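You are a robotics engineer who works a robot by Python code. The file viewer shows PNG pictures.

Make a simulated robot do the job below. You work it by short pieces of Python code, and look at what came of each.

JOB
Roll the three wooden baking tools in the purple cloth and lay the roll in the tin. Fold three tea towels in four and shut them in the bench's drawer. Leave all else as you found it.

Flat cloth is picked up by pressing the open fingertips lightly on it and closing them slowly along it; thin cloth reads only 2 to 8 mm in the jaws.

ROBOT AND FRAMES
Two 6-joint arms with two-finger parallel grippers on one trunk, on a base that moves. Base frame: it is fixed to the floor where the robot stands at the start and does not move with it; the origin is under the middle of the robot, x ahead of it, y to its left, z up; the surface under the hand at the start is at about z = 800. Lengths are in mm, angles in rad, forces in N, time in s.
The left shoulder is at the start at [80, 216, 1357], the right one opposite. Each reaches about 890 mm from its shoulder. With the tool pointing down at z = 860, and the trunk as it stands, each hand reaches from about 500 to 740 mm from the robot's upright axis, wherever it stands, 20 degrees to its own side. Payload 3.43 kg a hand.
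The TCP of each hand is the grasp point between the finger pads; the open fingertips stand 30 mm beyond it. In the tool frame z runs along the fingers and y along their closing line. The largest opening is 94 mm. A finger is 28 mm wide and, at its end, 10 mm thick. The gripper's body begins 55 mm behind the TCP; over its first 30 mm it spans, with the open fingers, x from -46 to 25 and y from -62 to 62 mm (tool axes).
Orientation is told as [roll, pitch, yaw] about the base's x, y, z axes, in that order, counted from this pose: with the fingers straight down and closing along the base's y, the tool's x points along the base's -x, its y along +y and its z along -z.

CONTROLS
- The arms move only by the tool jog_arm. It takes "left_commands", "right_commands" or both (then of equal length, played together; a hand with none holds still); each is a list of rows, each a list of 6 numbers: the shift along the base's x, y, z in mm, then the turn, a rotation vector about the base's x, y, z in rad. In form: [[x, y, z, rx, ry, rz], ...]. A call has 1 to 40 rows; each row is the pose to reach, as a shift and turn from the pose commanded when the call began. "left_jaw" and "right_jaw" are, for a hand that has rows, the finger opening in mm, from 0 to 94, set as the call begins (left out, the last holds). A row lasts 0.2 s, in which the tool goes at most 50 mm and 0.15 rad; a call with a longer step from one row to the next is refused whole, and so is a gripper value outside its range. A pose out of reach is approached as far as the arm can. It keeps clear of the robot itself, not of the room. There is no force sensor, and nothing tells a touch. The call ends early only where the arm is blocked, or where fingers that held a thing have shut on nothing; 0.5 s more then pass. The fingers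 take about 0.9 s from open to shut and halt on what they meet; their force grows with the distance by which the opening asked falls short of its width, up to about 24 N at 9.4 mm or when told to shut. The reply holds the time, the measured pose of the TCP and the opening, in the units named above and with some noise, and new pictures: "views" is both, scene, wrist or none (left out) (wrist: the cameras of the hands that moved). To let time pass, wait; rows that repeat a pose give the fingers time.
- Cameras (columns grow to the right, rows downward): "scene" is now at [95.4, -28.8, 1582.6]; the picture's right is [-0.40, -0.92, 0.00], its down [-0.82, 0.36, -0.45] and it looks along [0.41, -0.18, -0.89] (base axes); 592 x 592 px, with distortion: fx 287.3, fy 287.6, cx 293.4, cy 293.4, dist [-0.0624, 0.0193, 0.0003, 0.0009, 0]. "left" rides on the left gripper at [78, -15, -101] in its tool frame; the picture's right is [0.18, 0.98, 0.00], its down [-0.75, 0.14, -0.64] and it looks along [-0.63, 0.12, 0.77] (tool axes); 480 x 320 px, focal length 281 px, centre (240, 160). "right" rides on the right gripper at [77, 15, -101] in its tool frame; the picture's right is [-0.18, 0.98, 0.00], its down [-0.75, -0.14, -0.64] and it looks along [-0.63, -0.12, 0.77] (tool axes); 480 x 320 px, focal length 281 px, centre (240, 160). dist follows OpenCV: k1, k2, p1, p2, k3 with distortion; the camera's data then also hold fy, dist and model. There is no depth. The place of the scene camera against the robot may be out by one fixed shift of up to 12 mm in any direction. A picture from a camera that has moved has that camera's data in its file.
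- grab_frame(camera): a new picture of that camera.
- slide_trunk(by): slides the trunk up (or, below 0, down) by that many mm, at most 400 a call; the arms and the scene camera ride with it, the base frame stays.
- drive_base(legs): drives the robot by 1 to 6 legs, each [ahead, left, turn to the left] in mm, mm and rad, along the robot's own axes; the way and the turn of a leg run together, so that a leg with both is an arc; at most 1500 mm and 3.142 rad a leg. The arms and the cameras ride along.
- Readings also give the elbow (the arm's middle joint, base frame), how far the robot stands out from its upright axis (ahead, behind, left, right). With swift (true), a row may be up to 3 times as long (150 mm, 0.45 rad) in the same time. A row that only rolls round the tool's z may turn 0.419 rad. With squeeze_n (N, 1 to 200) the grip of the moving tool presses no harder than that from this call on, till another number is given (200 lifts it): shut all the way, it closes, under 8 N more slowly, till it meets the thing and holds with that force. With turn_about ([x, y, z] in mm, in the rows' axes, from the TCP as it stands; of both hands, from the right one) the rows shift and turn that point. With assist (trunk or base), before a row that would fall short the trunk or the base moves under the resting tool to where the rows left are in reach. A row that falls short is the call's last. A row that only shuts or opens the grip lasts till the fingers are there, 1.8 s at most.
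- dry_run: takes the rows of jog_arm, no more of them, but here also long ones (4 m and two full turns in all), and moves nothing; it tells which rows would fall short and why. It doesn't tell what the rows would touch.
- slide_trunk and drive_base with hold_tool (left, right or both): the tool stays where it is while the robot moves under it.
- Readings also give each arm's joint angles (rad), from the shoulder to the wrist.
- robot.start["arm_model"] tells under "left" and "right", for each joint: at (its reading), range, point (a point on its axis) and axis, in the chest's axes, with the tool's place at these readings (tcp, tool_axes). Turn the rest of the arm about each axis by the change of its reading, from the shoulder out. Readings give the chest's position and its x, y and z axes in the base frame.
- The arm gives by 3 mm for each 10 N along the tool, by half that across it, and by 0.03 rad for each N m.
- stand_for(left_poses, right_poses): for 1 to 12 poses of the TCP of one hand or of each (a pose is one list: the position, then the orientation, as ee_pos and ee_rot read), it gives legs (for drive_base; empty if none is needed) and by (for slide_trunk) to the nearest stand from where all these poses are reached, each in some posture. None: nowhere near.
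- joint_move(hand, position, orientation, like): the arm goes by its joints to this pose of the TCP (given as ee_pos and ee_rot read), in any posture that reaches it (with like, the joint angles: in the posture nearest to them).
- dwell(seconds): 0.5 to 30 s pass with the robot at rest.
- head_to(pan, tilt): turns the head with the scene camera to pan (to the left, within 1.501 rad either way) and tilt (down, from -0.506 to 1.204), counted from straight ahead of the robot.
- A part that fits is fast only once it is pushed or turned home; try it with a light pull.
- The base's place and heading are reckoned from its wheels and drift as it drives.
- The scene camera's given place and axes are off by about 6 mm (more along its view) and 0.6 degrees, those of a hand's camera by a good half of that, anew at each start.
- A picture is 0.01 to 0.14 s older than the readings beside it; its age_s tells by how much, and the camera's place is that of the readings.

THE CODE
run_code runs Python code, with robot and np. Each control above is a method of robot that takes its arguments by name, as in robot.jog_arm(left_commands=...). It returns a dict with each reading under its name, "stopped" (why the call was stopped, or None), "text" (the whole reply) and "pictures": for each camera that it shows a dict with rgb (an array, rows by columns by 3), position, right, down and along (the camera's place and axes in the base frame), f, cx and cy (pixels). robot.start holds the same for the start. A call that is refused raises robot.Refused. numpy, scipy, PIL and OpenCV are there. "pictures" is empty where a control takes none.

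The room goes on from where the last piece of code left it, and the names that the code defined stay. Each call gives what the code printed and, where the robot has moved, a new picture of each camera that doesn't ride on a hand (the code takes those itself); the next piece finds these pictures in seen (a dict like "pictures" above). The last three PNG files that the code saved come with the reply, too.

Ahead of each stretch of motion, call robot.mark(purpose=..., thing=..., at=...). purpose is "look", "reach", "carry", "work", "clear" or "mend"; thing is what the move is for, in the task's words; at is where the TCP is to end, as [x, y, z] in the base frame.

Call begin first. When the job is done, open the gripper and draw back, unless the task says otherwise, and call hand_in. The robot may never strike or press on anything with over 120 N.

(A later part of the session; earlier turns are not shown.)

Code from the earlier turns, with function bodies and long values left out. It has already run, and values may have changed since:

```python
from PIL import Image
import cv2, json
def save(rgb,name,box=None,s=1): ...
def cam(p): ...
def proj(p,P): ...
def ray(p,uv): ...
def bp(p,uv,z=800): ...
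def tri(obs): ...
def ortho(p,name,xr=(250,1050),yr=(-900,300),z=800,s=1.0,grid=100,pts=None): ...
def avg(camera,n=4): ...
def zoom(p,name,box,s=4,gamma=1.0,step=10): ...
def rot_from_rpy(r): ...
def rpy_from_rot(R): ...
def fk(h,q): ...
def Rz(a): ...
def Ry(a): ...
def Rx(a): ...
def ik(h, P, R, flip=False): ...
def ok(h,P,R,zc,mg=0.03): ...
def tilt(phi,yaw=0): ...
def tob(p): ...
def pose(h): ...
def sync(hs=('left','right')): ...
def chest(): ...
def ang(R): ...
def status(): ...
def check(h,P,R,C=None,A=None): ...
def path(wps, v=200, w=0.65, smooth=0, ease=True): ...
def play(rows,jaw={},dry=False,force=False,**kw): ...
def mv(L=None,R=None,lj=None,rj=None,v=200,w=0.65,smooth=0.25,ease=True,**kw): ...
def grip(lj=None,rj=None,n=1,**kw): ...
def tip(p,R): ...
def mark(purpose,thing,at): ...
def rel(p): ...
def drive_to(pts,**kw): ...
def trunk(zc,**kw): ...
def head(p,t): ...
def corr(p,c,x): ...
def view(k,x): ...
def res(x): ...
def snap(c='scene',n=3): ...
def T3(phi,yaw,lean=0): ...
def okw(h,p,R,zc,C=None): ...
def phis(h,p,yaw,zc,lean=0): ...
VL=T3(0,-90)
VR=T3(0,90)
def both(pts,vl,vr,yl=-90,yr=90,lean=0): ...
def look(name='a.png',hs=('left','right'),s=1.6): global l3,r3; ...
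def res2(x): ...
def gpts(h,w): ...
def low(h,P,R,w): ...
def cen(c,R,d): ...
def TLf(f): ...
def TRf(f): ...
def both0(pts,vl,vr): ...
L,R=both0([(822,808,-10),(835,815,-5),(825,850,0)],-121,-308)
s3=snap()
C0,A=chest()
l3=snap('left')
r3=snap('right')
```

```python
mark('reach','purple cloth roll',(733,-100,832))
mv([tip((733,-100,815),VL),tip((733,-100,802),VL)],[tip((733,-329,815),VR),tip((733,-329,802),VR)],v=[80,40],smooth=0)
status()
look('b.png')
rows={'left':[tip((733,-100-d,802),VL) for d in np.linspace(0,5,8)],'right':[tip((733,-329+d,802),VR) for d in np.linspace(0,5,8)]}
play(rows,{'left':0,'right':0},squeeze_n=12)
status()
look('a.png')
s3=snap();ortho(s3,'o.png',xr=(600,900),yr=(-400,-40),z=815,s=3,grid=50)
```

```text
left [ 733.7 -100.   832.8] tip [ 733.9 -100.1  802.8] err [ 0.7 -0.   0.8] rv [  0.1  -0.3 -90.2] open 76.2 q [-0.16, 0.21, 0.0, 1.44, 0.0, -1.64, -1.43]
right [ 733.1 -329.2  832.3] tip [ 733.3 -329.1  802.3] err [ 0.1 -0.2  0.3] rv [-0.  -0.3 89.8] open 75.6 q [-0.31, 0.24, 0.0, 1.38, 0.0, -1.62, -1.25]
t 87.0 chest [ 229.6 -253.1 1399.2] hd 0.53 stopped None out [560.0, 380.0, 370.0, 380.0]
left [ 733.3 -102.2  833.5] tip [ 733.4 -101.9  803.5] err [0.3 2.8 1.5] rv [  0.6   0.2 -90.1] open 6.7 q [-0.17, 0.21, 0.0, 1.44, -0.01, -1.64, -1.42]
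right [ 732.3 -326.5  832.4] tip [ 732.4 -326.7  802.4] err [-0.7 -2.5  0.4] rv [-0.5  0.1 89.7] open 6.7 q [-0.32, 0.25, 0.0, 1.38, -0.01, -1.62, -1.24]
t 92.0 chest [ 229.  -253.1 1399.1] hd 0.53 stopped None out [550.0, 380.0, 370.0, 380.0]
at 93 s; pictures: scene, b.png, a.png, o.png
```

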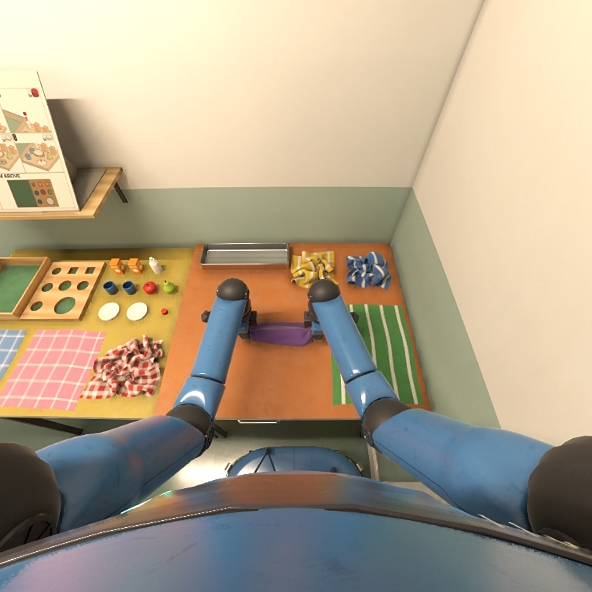

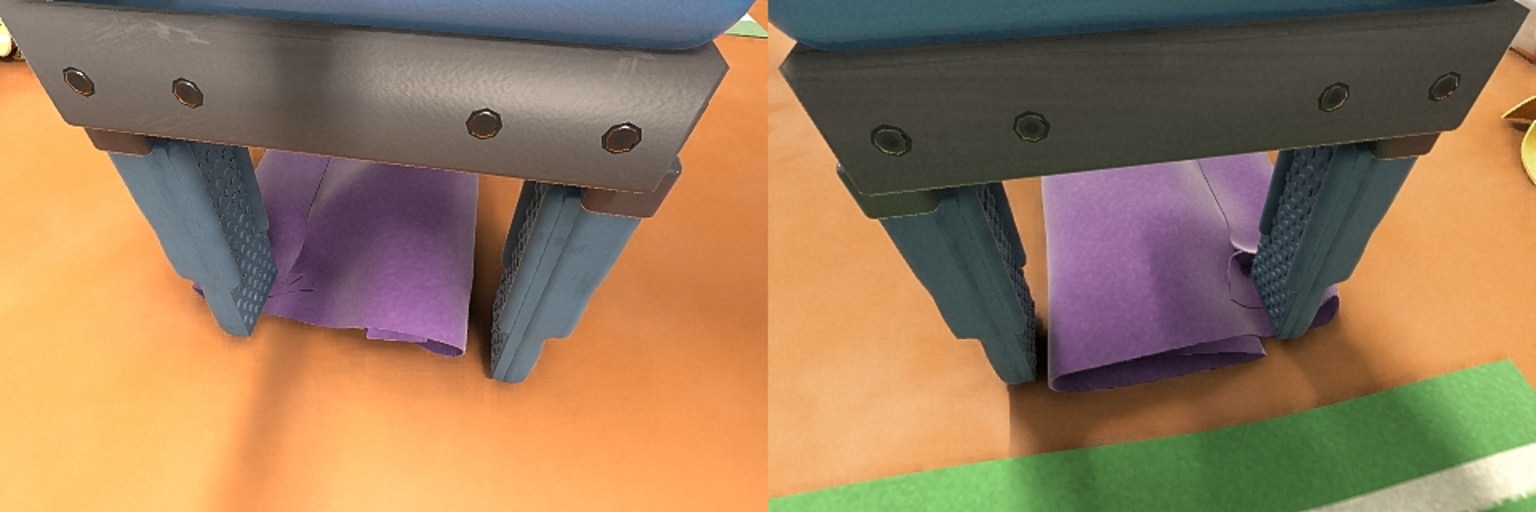

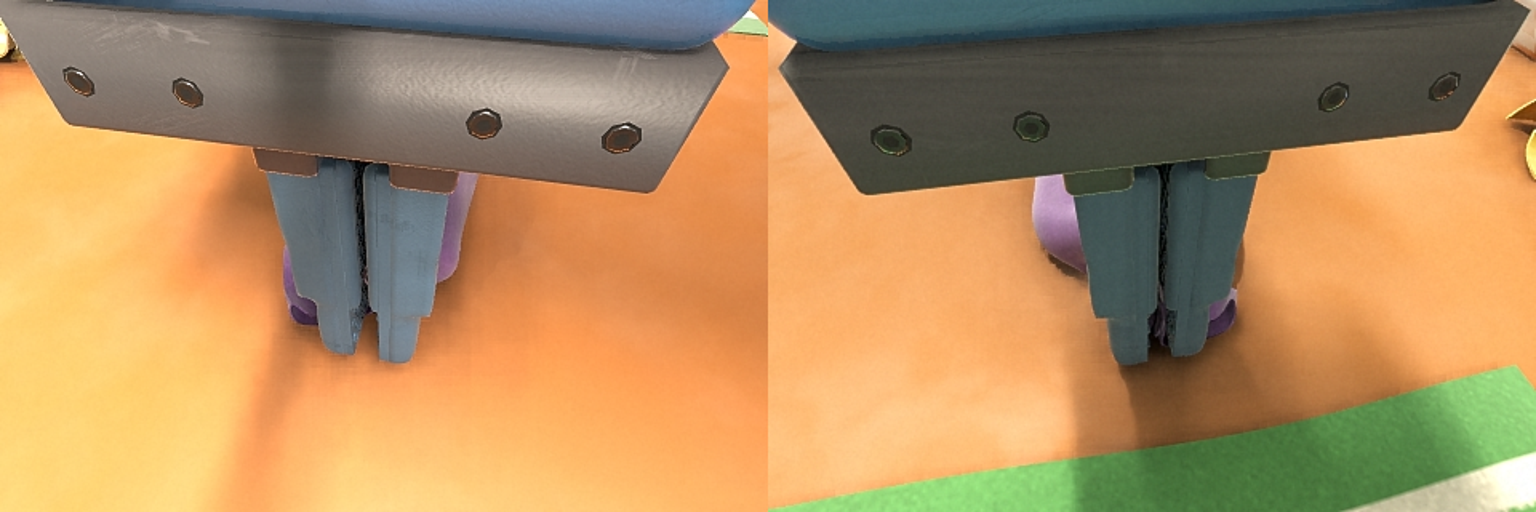

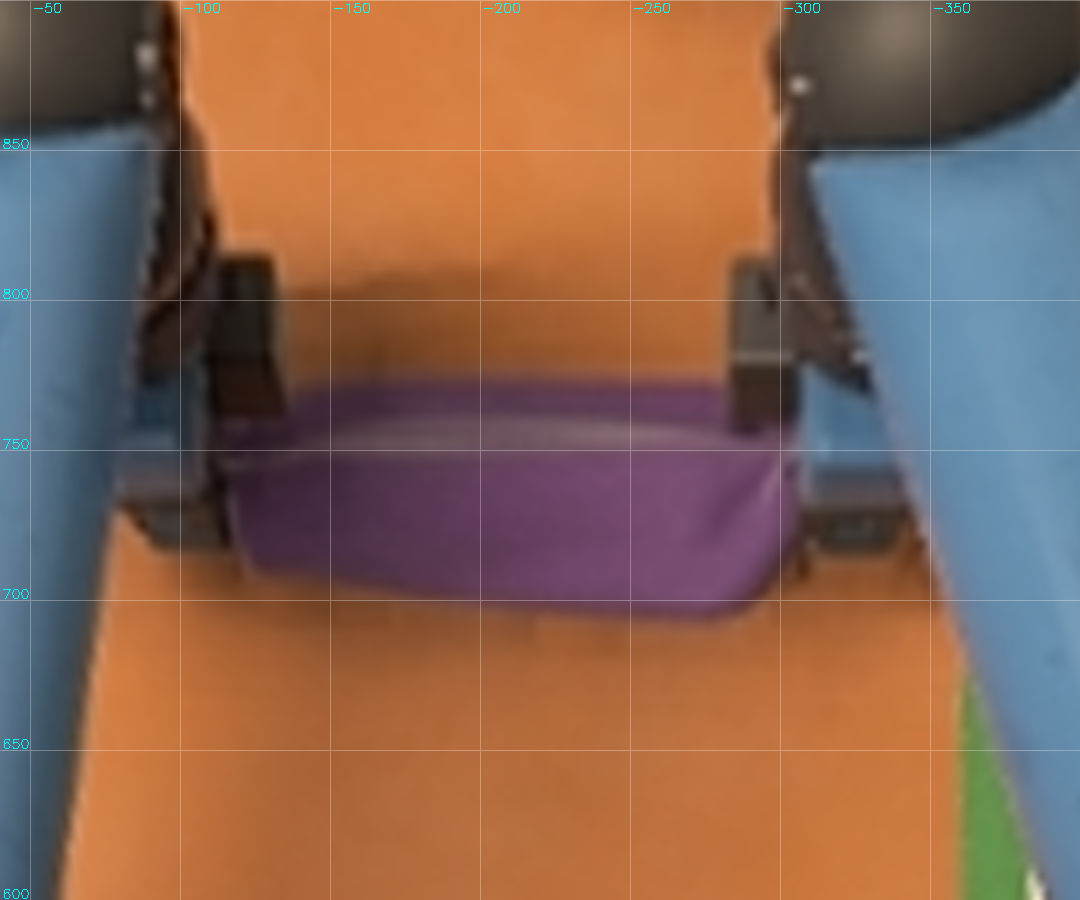

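```python
mark('carry','purple cloth roll',(735,-102,858))
mv([tip((733,-102.5,806),VL),tip((735,-102.5,828),T3(3,-90))],[tip((733,-326.5,805.5),VR),tip((735,-326.5,828),T3(3,90))],lj=0,rj=0,squeeze_n=200,v=[15,50],smooth=0)
status()
l3=snap('left');r3=snap('right');s3=snap()
zoom(l3,'l.png',(140,50,340,230),4,0.7,step=20);zoom(r3,'r.png',(140,50,340,230),4,0.7,step=20)
Image.fromarray(np.hstack([np.array(Image.open('l.png'))[::-1,::-1],np.array(Image.open('r.png'))[::-1,::-1]])).save('r.png')
zoom(s3,'o.png',(220,290,350,370),9,0.7)
```

```text
left [ 733.5 -102.6  857.7] tip [ 734.9 -102.5  827.7] err [ 0.  -0.1 -0.3] rv [  2.3  -2.1 -90.2] open 5.9 q [-0.17, 0.18, 0.0, 1.55, -0.01, -1.68, -1.42]
right [ 733.7 -326.6  857.4] tip [ 735.3 -326.7  827.4] err [ 0.3 -0.1 -0.6] rv [-2.3 -2.3 89.8] open 6.4 q [-0.32, 0.22, 0.0, 1.49, -0.02, -1.67, -1.24]
t 94.4 chest [ 230.1 -253.1 1399.1] hd 0.53 stopped None out [550.0, 380.0, 370.0, 380.0]
at 97 s; pictures: scene, l.png, r.png, o.png
```

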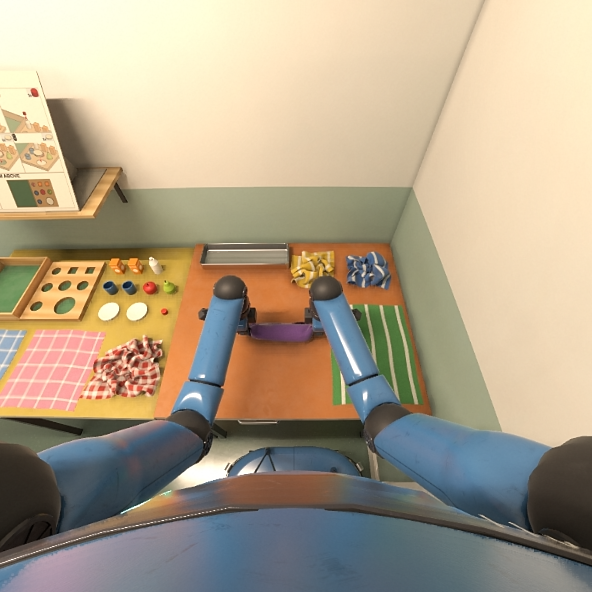

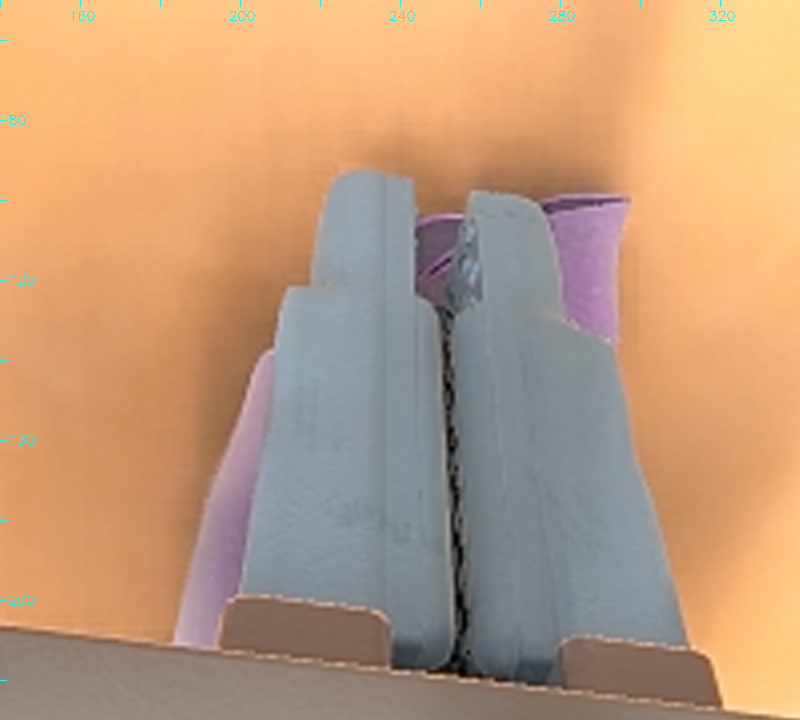

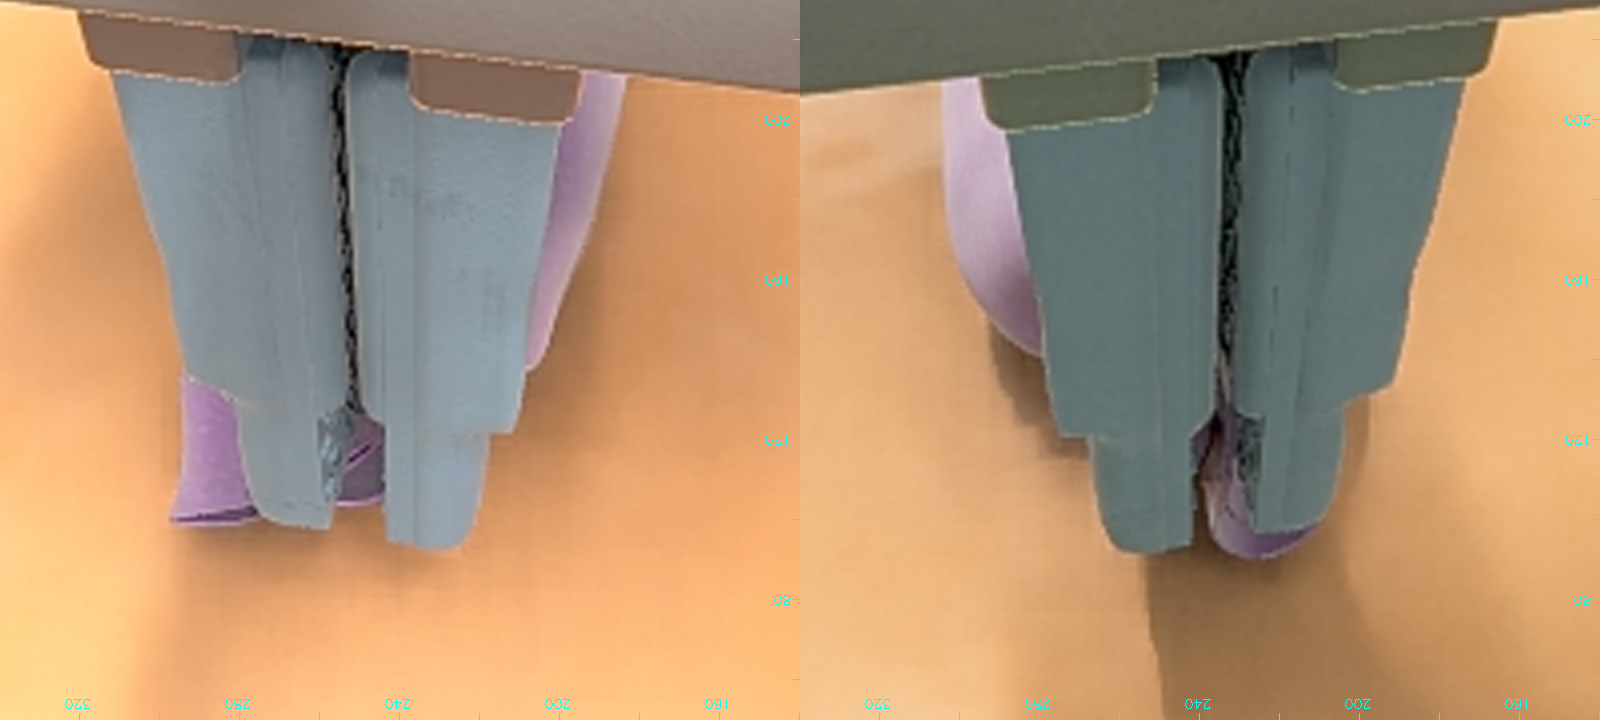

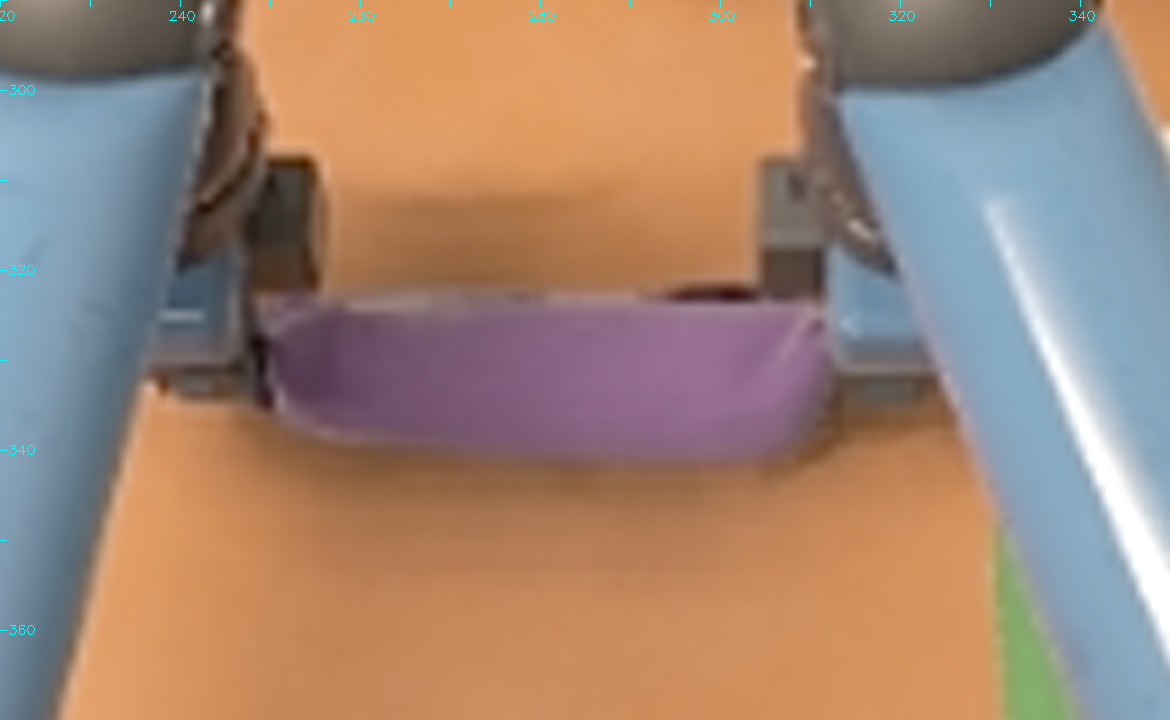

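```python
def rollpose(pts): return [tip((u,vc+112,z),T3(f,-90)) for u,vc,z,f in pts],[tip((u,vc-112,z),T3(f,90)) for u,vc,z,f in pts]
mark('carry','purple cloth roll',(790,-85,915))
L,R=rollpose([(750,-212,860,8),(800,-195,890,14)])
mv(L,R,v=110)
status()
look('a.png',s=1.6)
s3=snap(n=1);zoom(s3,'o.png',(210,260,350,360),8,0.7)
```

```text
left [793.4 -82.7 918.9] tip [800.5 -82.6 889.8] err [ 0.6  0.3 -0.2] rv [ 11.  -10.7 -89.7] open 5.6 q [-0.12, 0.25, 0.0, 1.63, -0.03, -1.64, -1.47]
right [ 793.  -306.8  919. ] tip [ 800.2 -306.8  889.9] err [ 0.3  0.2 -0.1] rv [-10.9 -10.8  89.2] open 6.4 q [-0.35, 0.31, 0.0, 1.54, -0.08, -1.63, -1.22]
t 98.8 chest [ 230.  -253.2 1399.1] hd 0.53 stopped None out [600.0, 380.0, 370.0, 380.0]
at 100 s; pictures: scene, a.png, o.png
```

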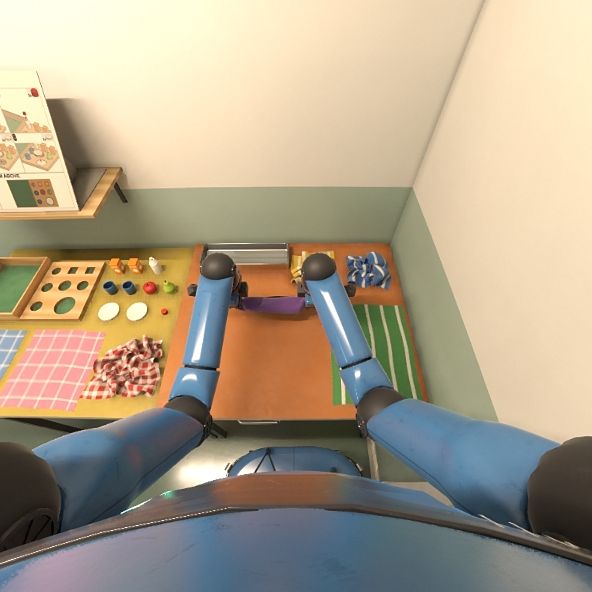

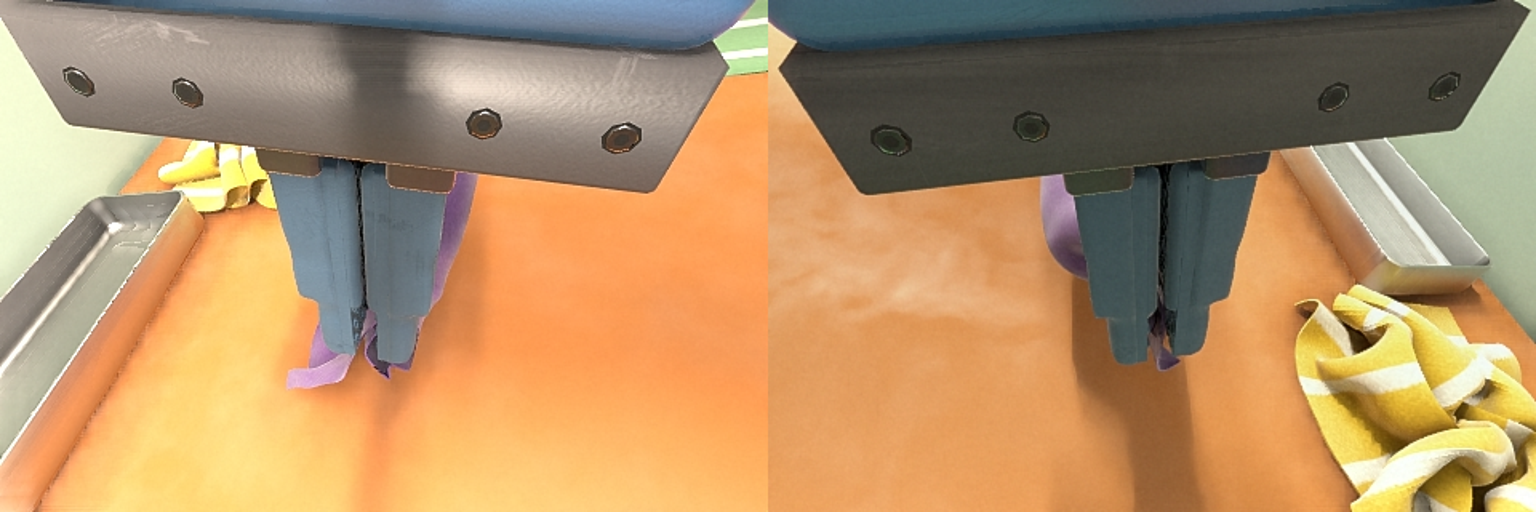

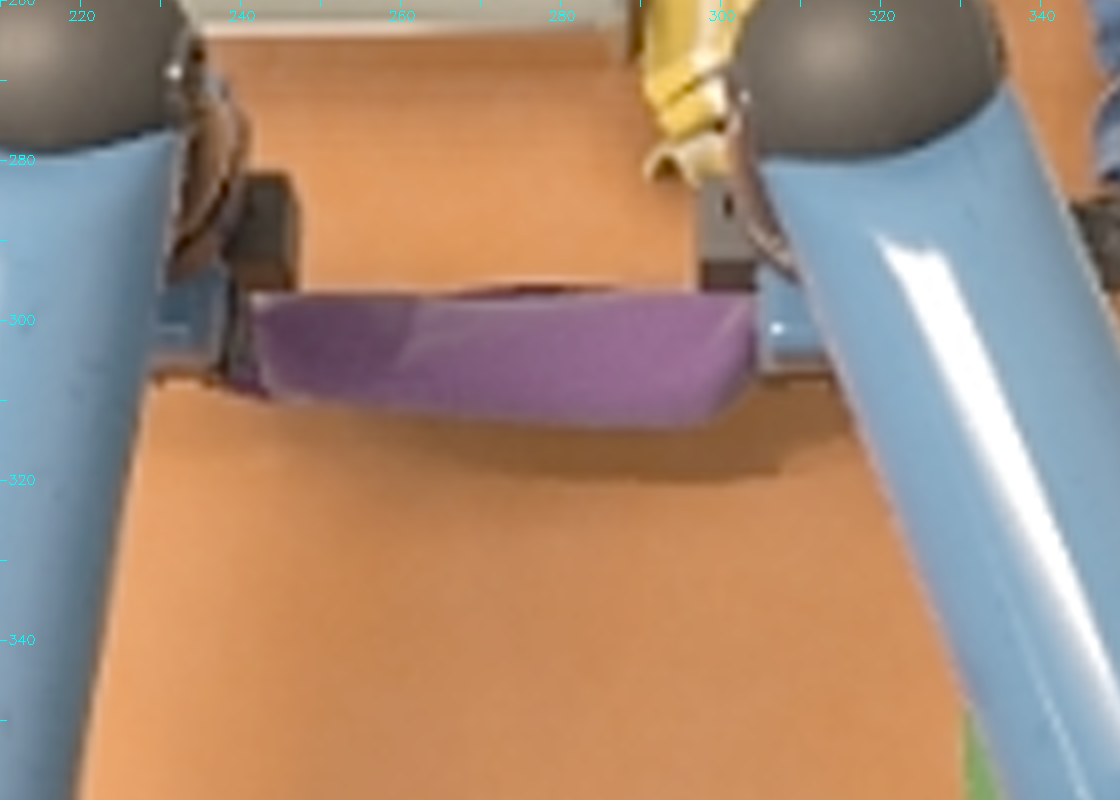

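```python
C=np.array([300,-195,1315.])
print([f for f in range(10,60,2) if okw('right',(1057,-178,820),T3(f,90),1315,C)],[f for f in range(10,60,2) if okw('right',(1030,-178,865),T3(f,90),1315,C)])
mark('carry','purple cloth roll',(925,-10,890))
L,R=rollpose([(865,-175,955,24)])
mv(L,R,v=130)
drive_to([(300,-195,np.radians(0.5))])
trunk(1315)
status()
l3=snap('left',1);r3=snap('right',1);s3=snap(n=1)
im=np.hstack([l3['rgb'][::-1,::-1],r3['rgb'][::-1,::-1]]);Image.fromarray(im).resize((1536,512),Image.BICUBIC).save('a.png')
ortho(s3,'o.png',xr=(850,1150),yr=(-300,130),z=831,s=2.5,grid=50)
```

```text
[26, 28, 30, 32, 34, 36, 38, 40, 42, 44, 46, 48, 50, 52, 54, 56, 58] [12, 14, 16, 18, 20, 22, 24, 26, 28, 30, 32, 34, 36, 38, 40, 42, 44, 46, 48, 50, 52, 54, 56, 58]
left [922.6  -5.  898.6] tip [934.9  -5.  871.2] err [0. 0. 0.] rv [ 19.  -18.9 -88.4] open 5.6 q [-0.07, 0.35, 0.0, 1.66, -0.02, -1.58, -1.52]
right [ 922.7 -229.   899. ] tip [ 934.9 -229.   871.6] err [0. 0. 0.] rv [-18.8 -18.9  88.4] open 6.4 q [-0.37, 0.43, 0.0, 1.53, -0.15, -1.56, -1.22]
t 110.2 chest [ 299.5 -195.2 1315. ] hd 0.52 stopped None out [650.0, 400.0, 370.0, 350.0]
at 111 s; pictures: scene, a.png, o.png
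```

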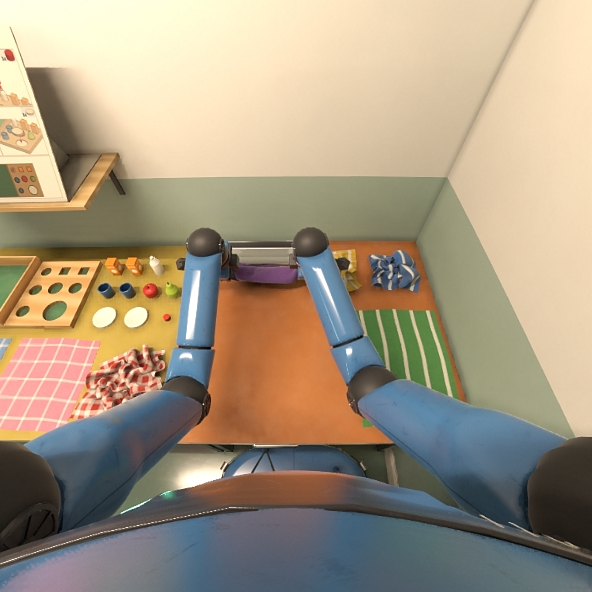

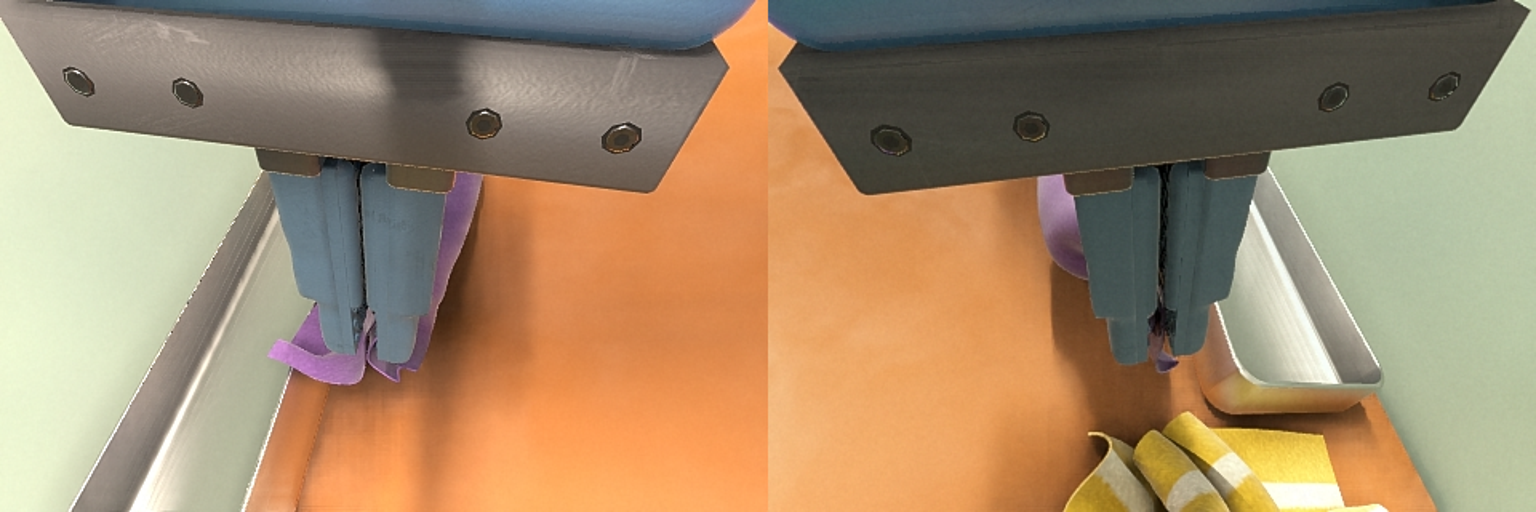

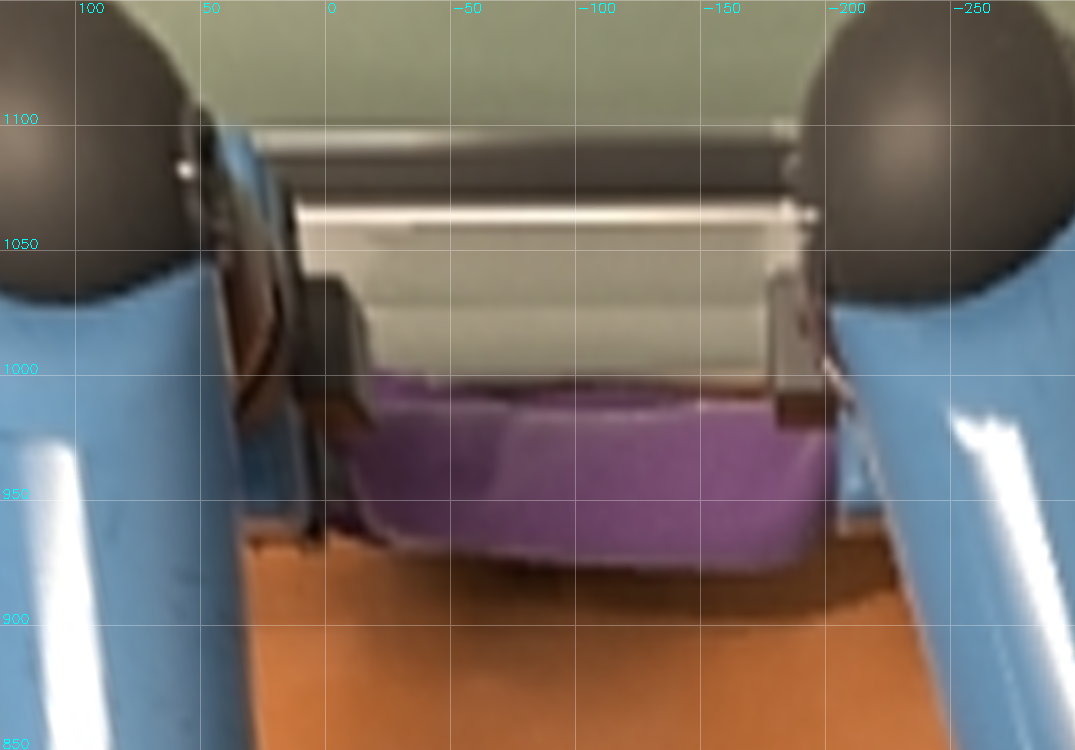

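```python
mark('carry','purple cloth roll',(1047,45,843))
L,R=rollpose([(965,-72,870,24),(1045,-67,865,26),(1064,-67,845,29),(1062,-67,817,29)])
mv(L,R,v=[100,100,70,50],smooth=0.15)
status()
l3=snap('left',1);r3=snap('right',1);s3=snap(n=1)
im=np.hstack([l3['rgb'][::-1,::-1],r3['rgb'][::-1,::-1]]);Image.fromarray(im).resize((1536,512),Image.BICUBIC).save('a.png')
ortho(s3,'o.png',xr=(900,1150),yr=(-300,130),z=825,s=2.5,grid=50)
```

```text
left [1047.9   45.   846.9] tip [1062.7   44.9  820.8] err [0.4 0.  3.7] rv [ 23.  -23.3 -87.9] open 5.6 q [0.04, 0.66, 0.0, 0.93, 0.03, -1.08, -1.62]
right [1046.4 -179.4  844.4] tip [1060.9 -179.5  818.2] err [-1.1 -0.4  1.2] rv [-22.9 -22.5  87.7] open 6.4 q [-0.38, 0.91, 0.0, 0.47, -0.24, -0.92, -1.08]
t 114.3 chest [ 297.7 -195.6 1315.1] hd 0.52 stopped None out [780.0, 400.0, 370.0, 350.0]
at 115 s; pictures: scene, a.png, o.png
```

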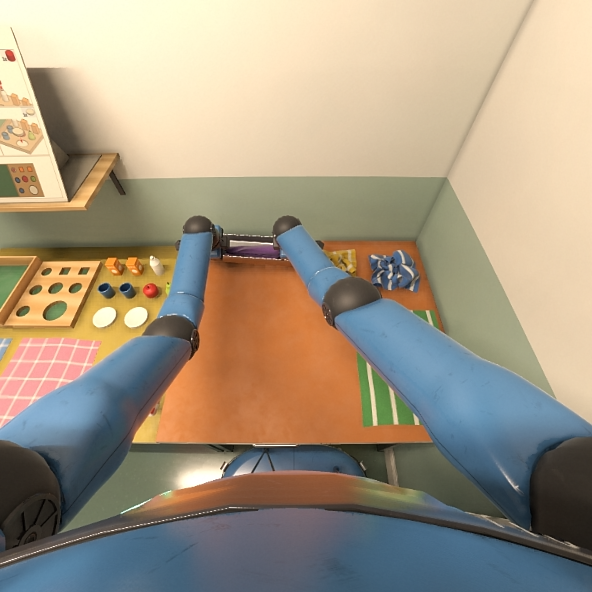

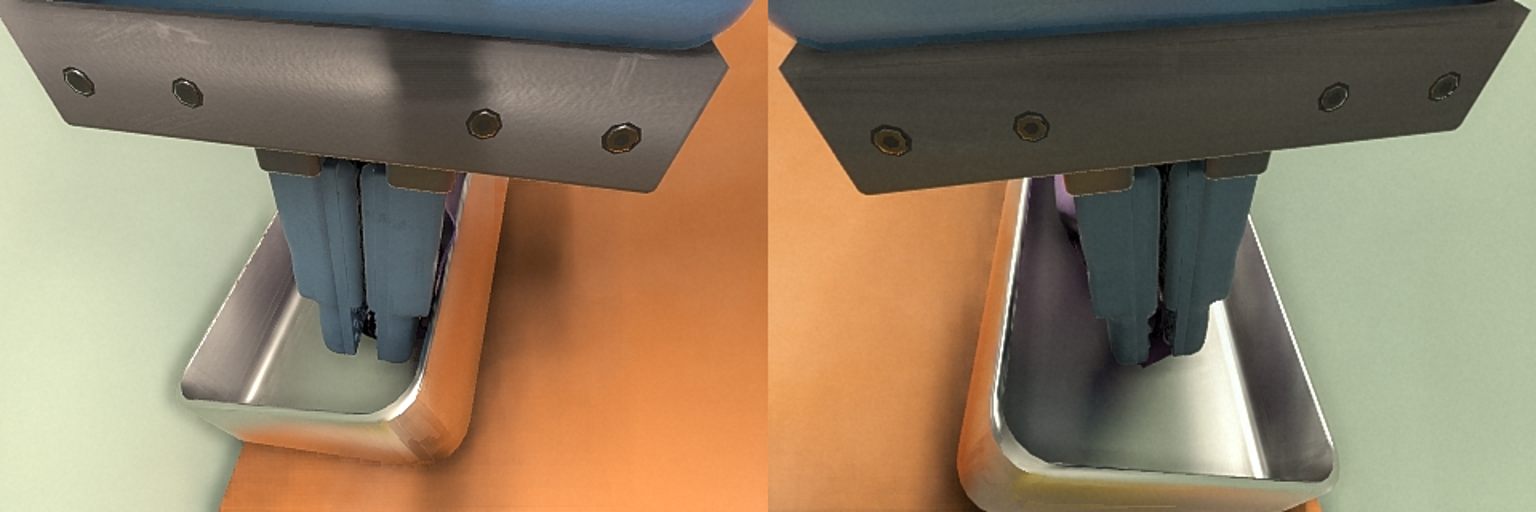

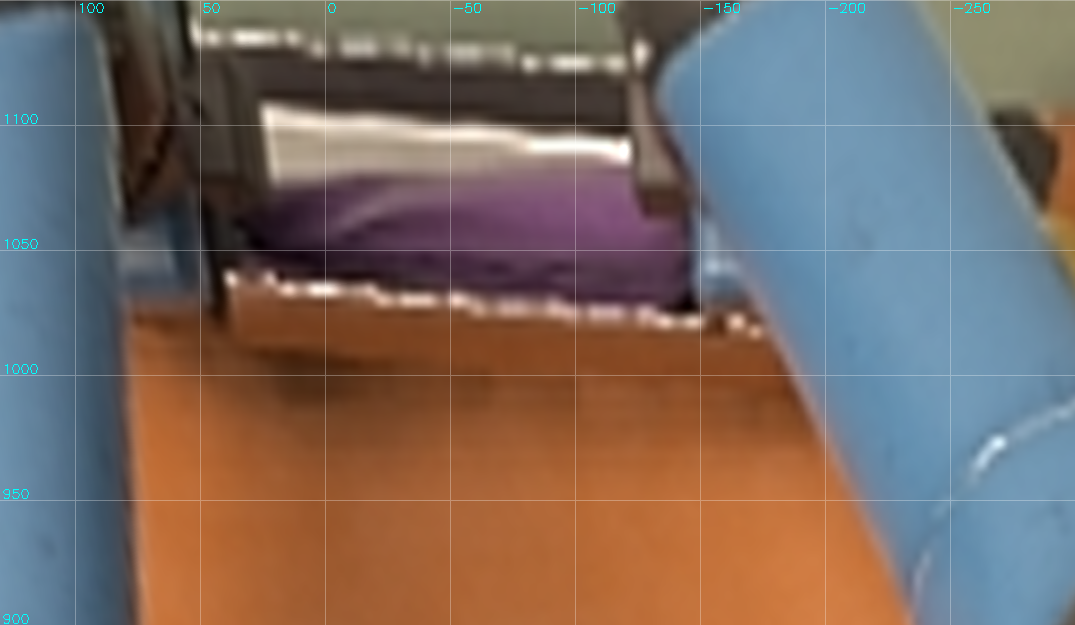

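```python
mark('clear','purple cloth roll',(1020,45,900))
mv([tip((1073,45,822),T3(25,-90))],[tip((1061,-179,818),T3(29,90))],v=40)
grip(26,26,n=2)
status()
look('b.png')
mv([tip((1058,50,858),T3(22,-90)),tip((1035,75,890),T3(20,-90))],[tip((1044,-184,853),T3(27,90)),tip((1015,-215,890),T3(22,90))],v=90)
status()
look('a.png')
s3=snap();ortho(s3,'o.png',xr=(900,1180),yr=(-300,130),z=825,s=2.5,grid=50)
```

```text
left [1059.8   44.9  848.1] tip [1072.6   44.8  821. ] err [-0.5 -0.1 -1.1] rv [ 19.7 -19.9 -88.5] open 25.5 q [0.03, 0.77, 0.0, 0.77, 0.02, -1.1, -1.62]
right [1046.5 -179.3  843.9] tip [1060.9 -179.5  817.6] err [ 0.  -0.3 -0.3] rv [-22.8 -22.3  87.8] open 26.6 q [-0.38, 0.9, 0.0, 0.49, -0.24, -0.93, -1.08]
t 122.0 chest [ 299.6 -195.2 1315. ] hd 0.52 stopped None out [800.0, 400.0, 370.0, 350.0]
left [1025.    75.1  917.4] tip [1035.4   75.   889.2] err [ 0.3  0.1 -0.8] rv [ 15.8 -16.  -89.1] open 25.5 q [0.09, 0.7, 0.0, 1.13, 0.04, -1.48, -1.66]
right [1003.9 -215.4  916.7] tip [1015.  -215.4  888.9] err [ 0.1 -0.4 -1.1] rv [-17.2 -17.2  88.9] open 26.6 q [-0.33, 0.7, 0.0, 1.12, -0.12, -1.46, -1.24]
t 124.9 chest [ 299.7 -195.2 1315. ] hd 0.52 stopped None out [760.0, 400.0, 370.0, 350.0]
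at 125 s; pictures: scene, b.png, a.png, o.png
```

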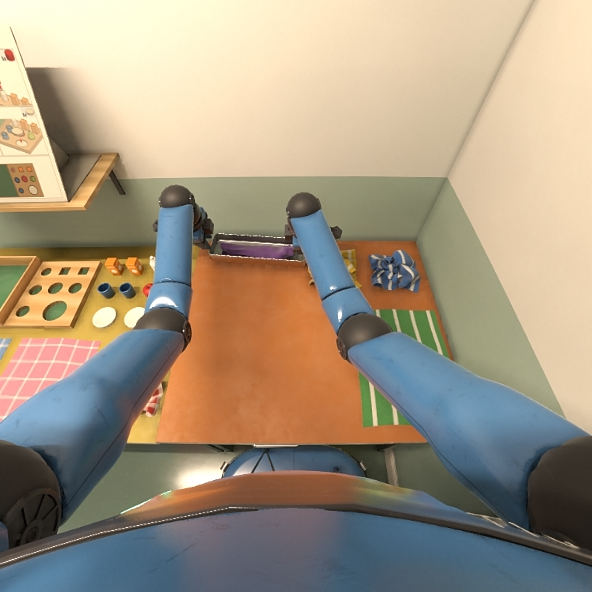

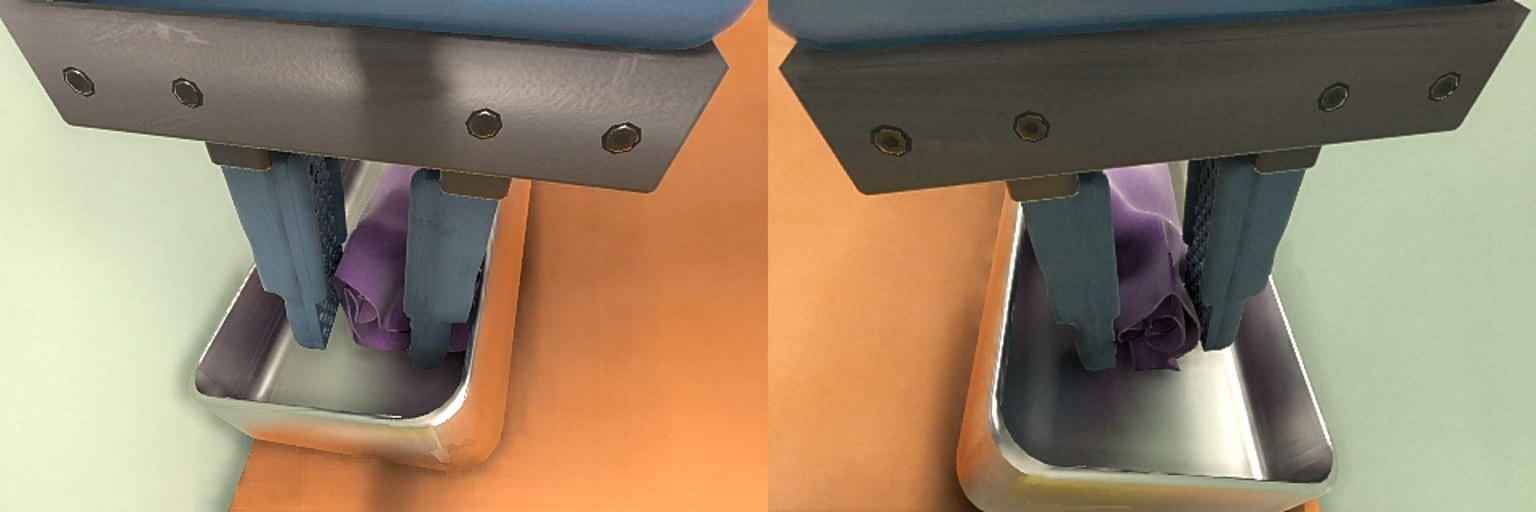

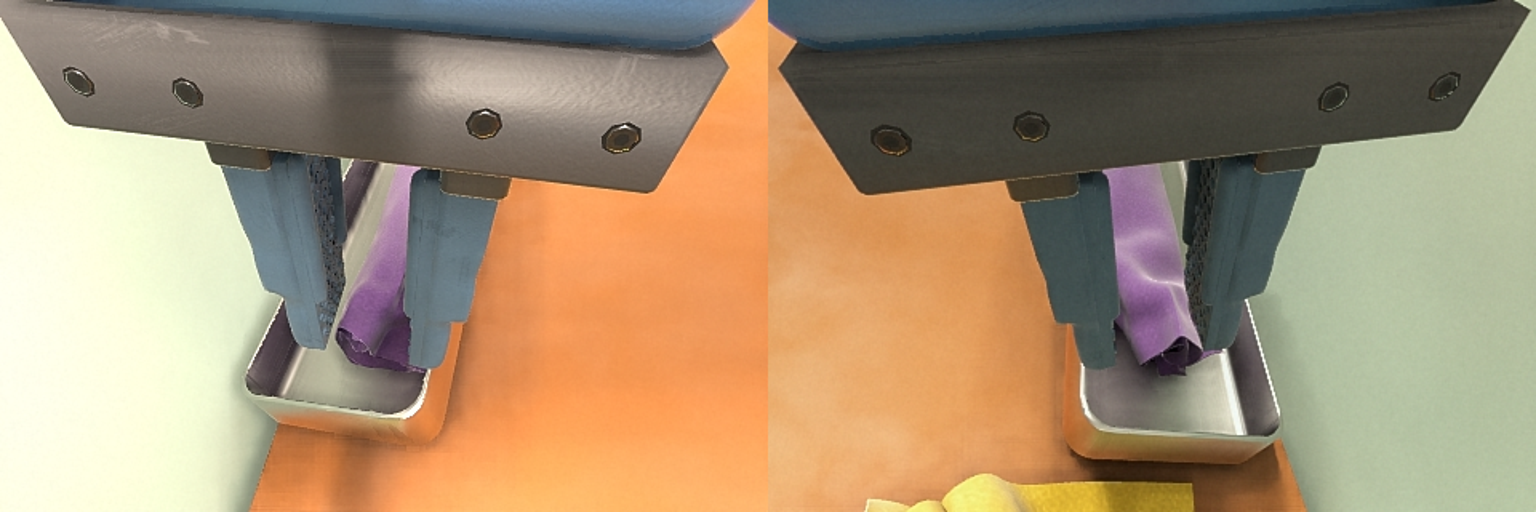

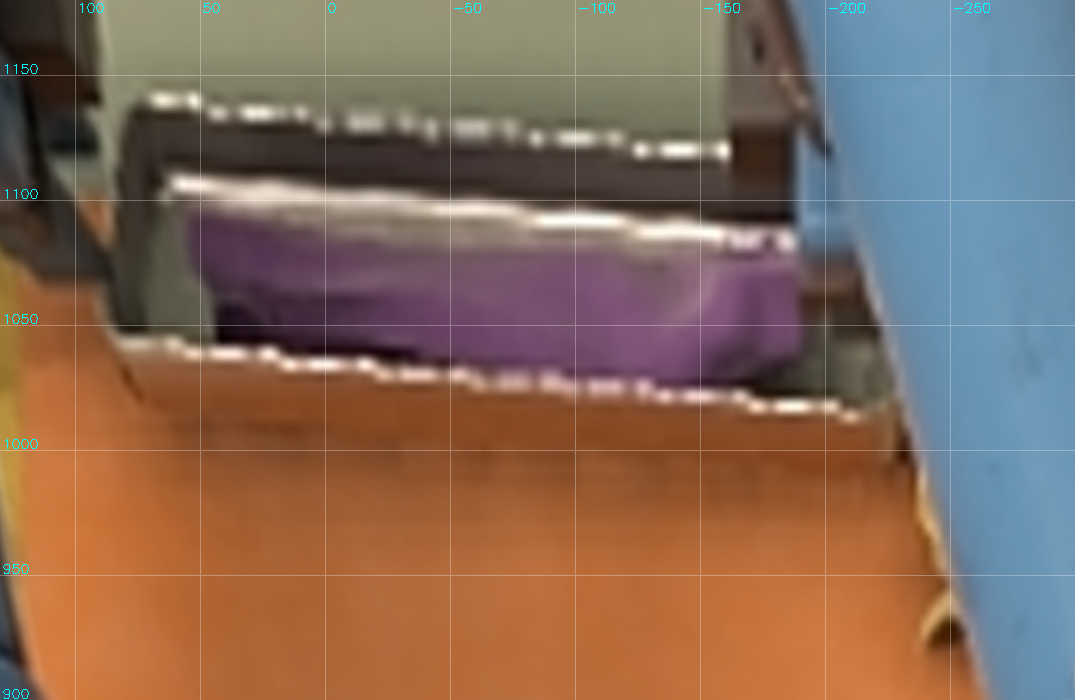

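```python
mark('reach','yellow tea towel',(870,-225,890))
mv([tip((960,-40,895),T3(22,-50)),tip((885,-225,865),T3(22,0))],[tip((940,-300,895),T3(22,50)),tip((885,-405,865),T3(22,0))],lj=45,rj=45,v=220,w=0.7)
status()
l4=snap('left');r4=snap('right');s4=snap()
def zr(p,name,box=(0,0,480,230),s=3,gamma=1.0,step=20):
    # picture turned upright, ticks in the original pixel numbers
    a=((np.asarray(p['rgb'])/255.)**gamma*255).astype(np.uint8);x0,y0,x1,y1=box
    M=np.array([[-s,0,x1*s],[0,-s,y1*s]],float)
    im=cv2.warpAffine(a,M,(int((x1-x0)*s),int((y1-y0)*s)),flags=cv2.INTER_CUBIC)
    for x in range(int(np.ceil(x0/step))*step,x1,step):
        c=int((x1-x)*s);cv2.line(im,(c,0),(c,6),(0,255,255),1);cv2.putText(im,str(x),(c-12,20),0,0.42,(0,255,255),1)
    for y in range(int(np.ceil(y0/step))*step,y1,step):
        c=int((y1-y)*s);cv2.line(im,(0,c),(6,c),(0,255,255),1);cv2.putText(im,str(y),(8,c+4),0,0.42,(0,255,255),1)
    Image.fromarray(im).save(name)
zr(l4,'l.png');zr(r4,'r.png')
ortho(s4,'o.png',xr=(850,1150),yr=(-650,130),z=815,s=2,grid=50)
```

```text
left [ 873.1 -225.8  892.4] tip [ 884.5 -225.7  864.6] err [-0.6 -0.8 -0.4] rv [  0.2 -22.2  -0.2] open 44.5 q [-0.54, 0.41, 0.0, 1.55, -0.2, -1.62, 0.49]
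right [ 873.3 -405.3  891.8] tip [ 884.5 -405.3  864. ] err [-0.5 -0.3 -1. ] rv [ -0.1 -22.   -0.1] open 45.4 q [-0.0, 0.22, 0.0, 1.82, -0.01, -1.66, 0.01]
t 127.9 chest [ 299.5 -195.3 1315. ] hd 0.52 stopped None out [600.0, 400.0, 370.0, 350.0]
at 128 s; pictures: scene, l.png, r.png, o.png
```

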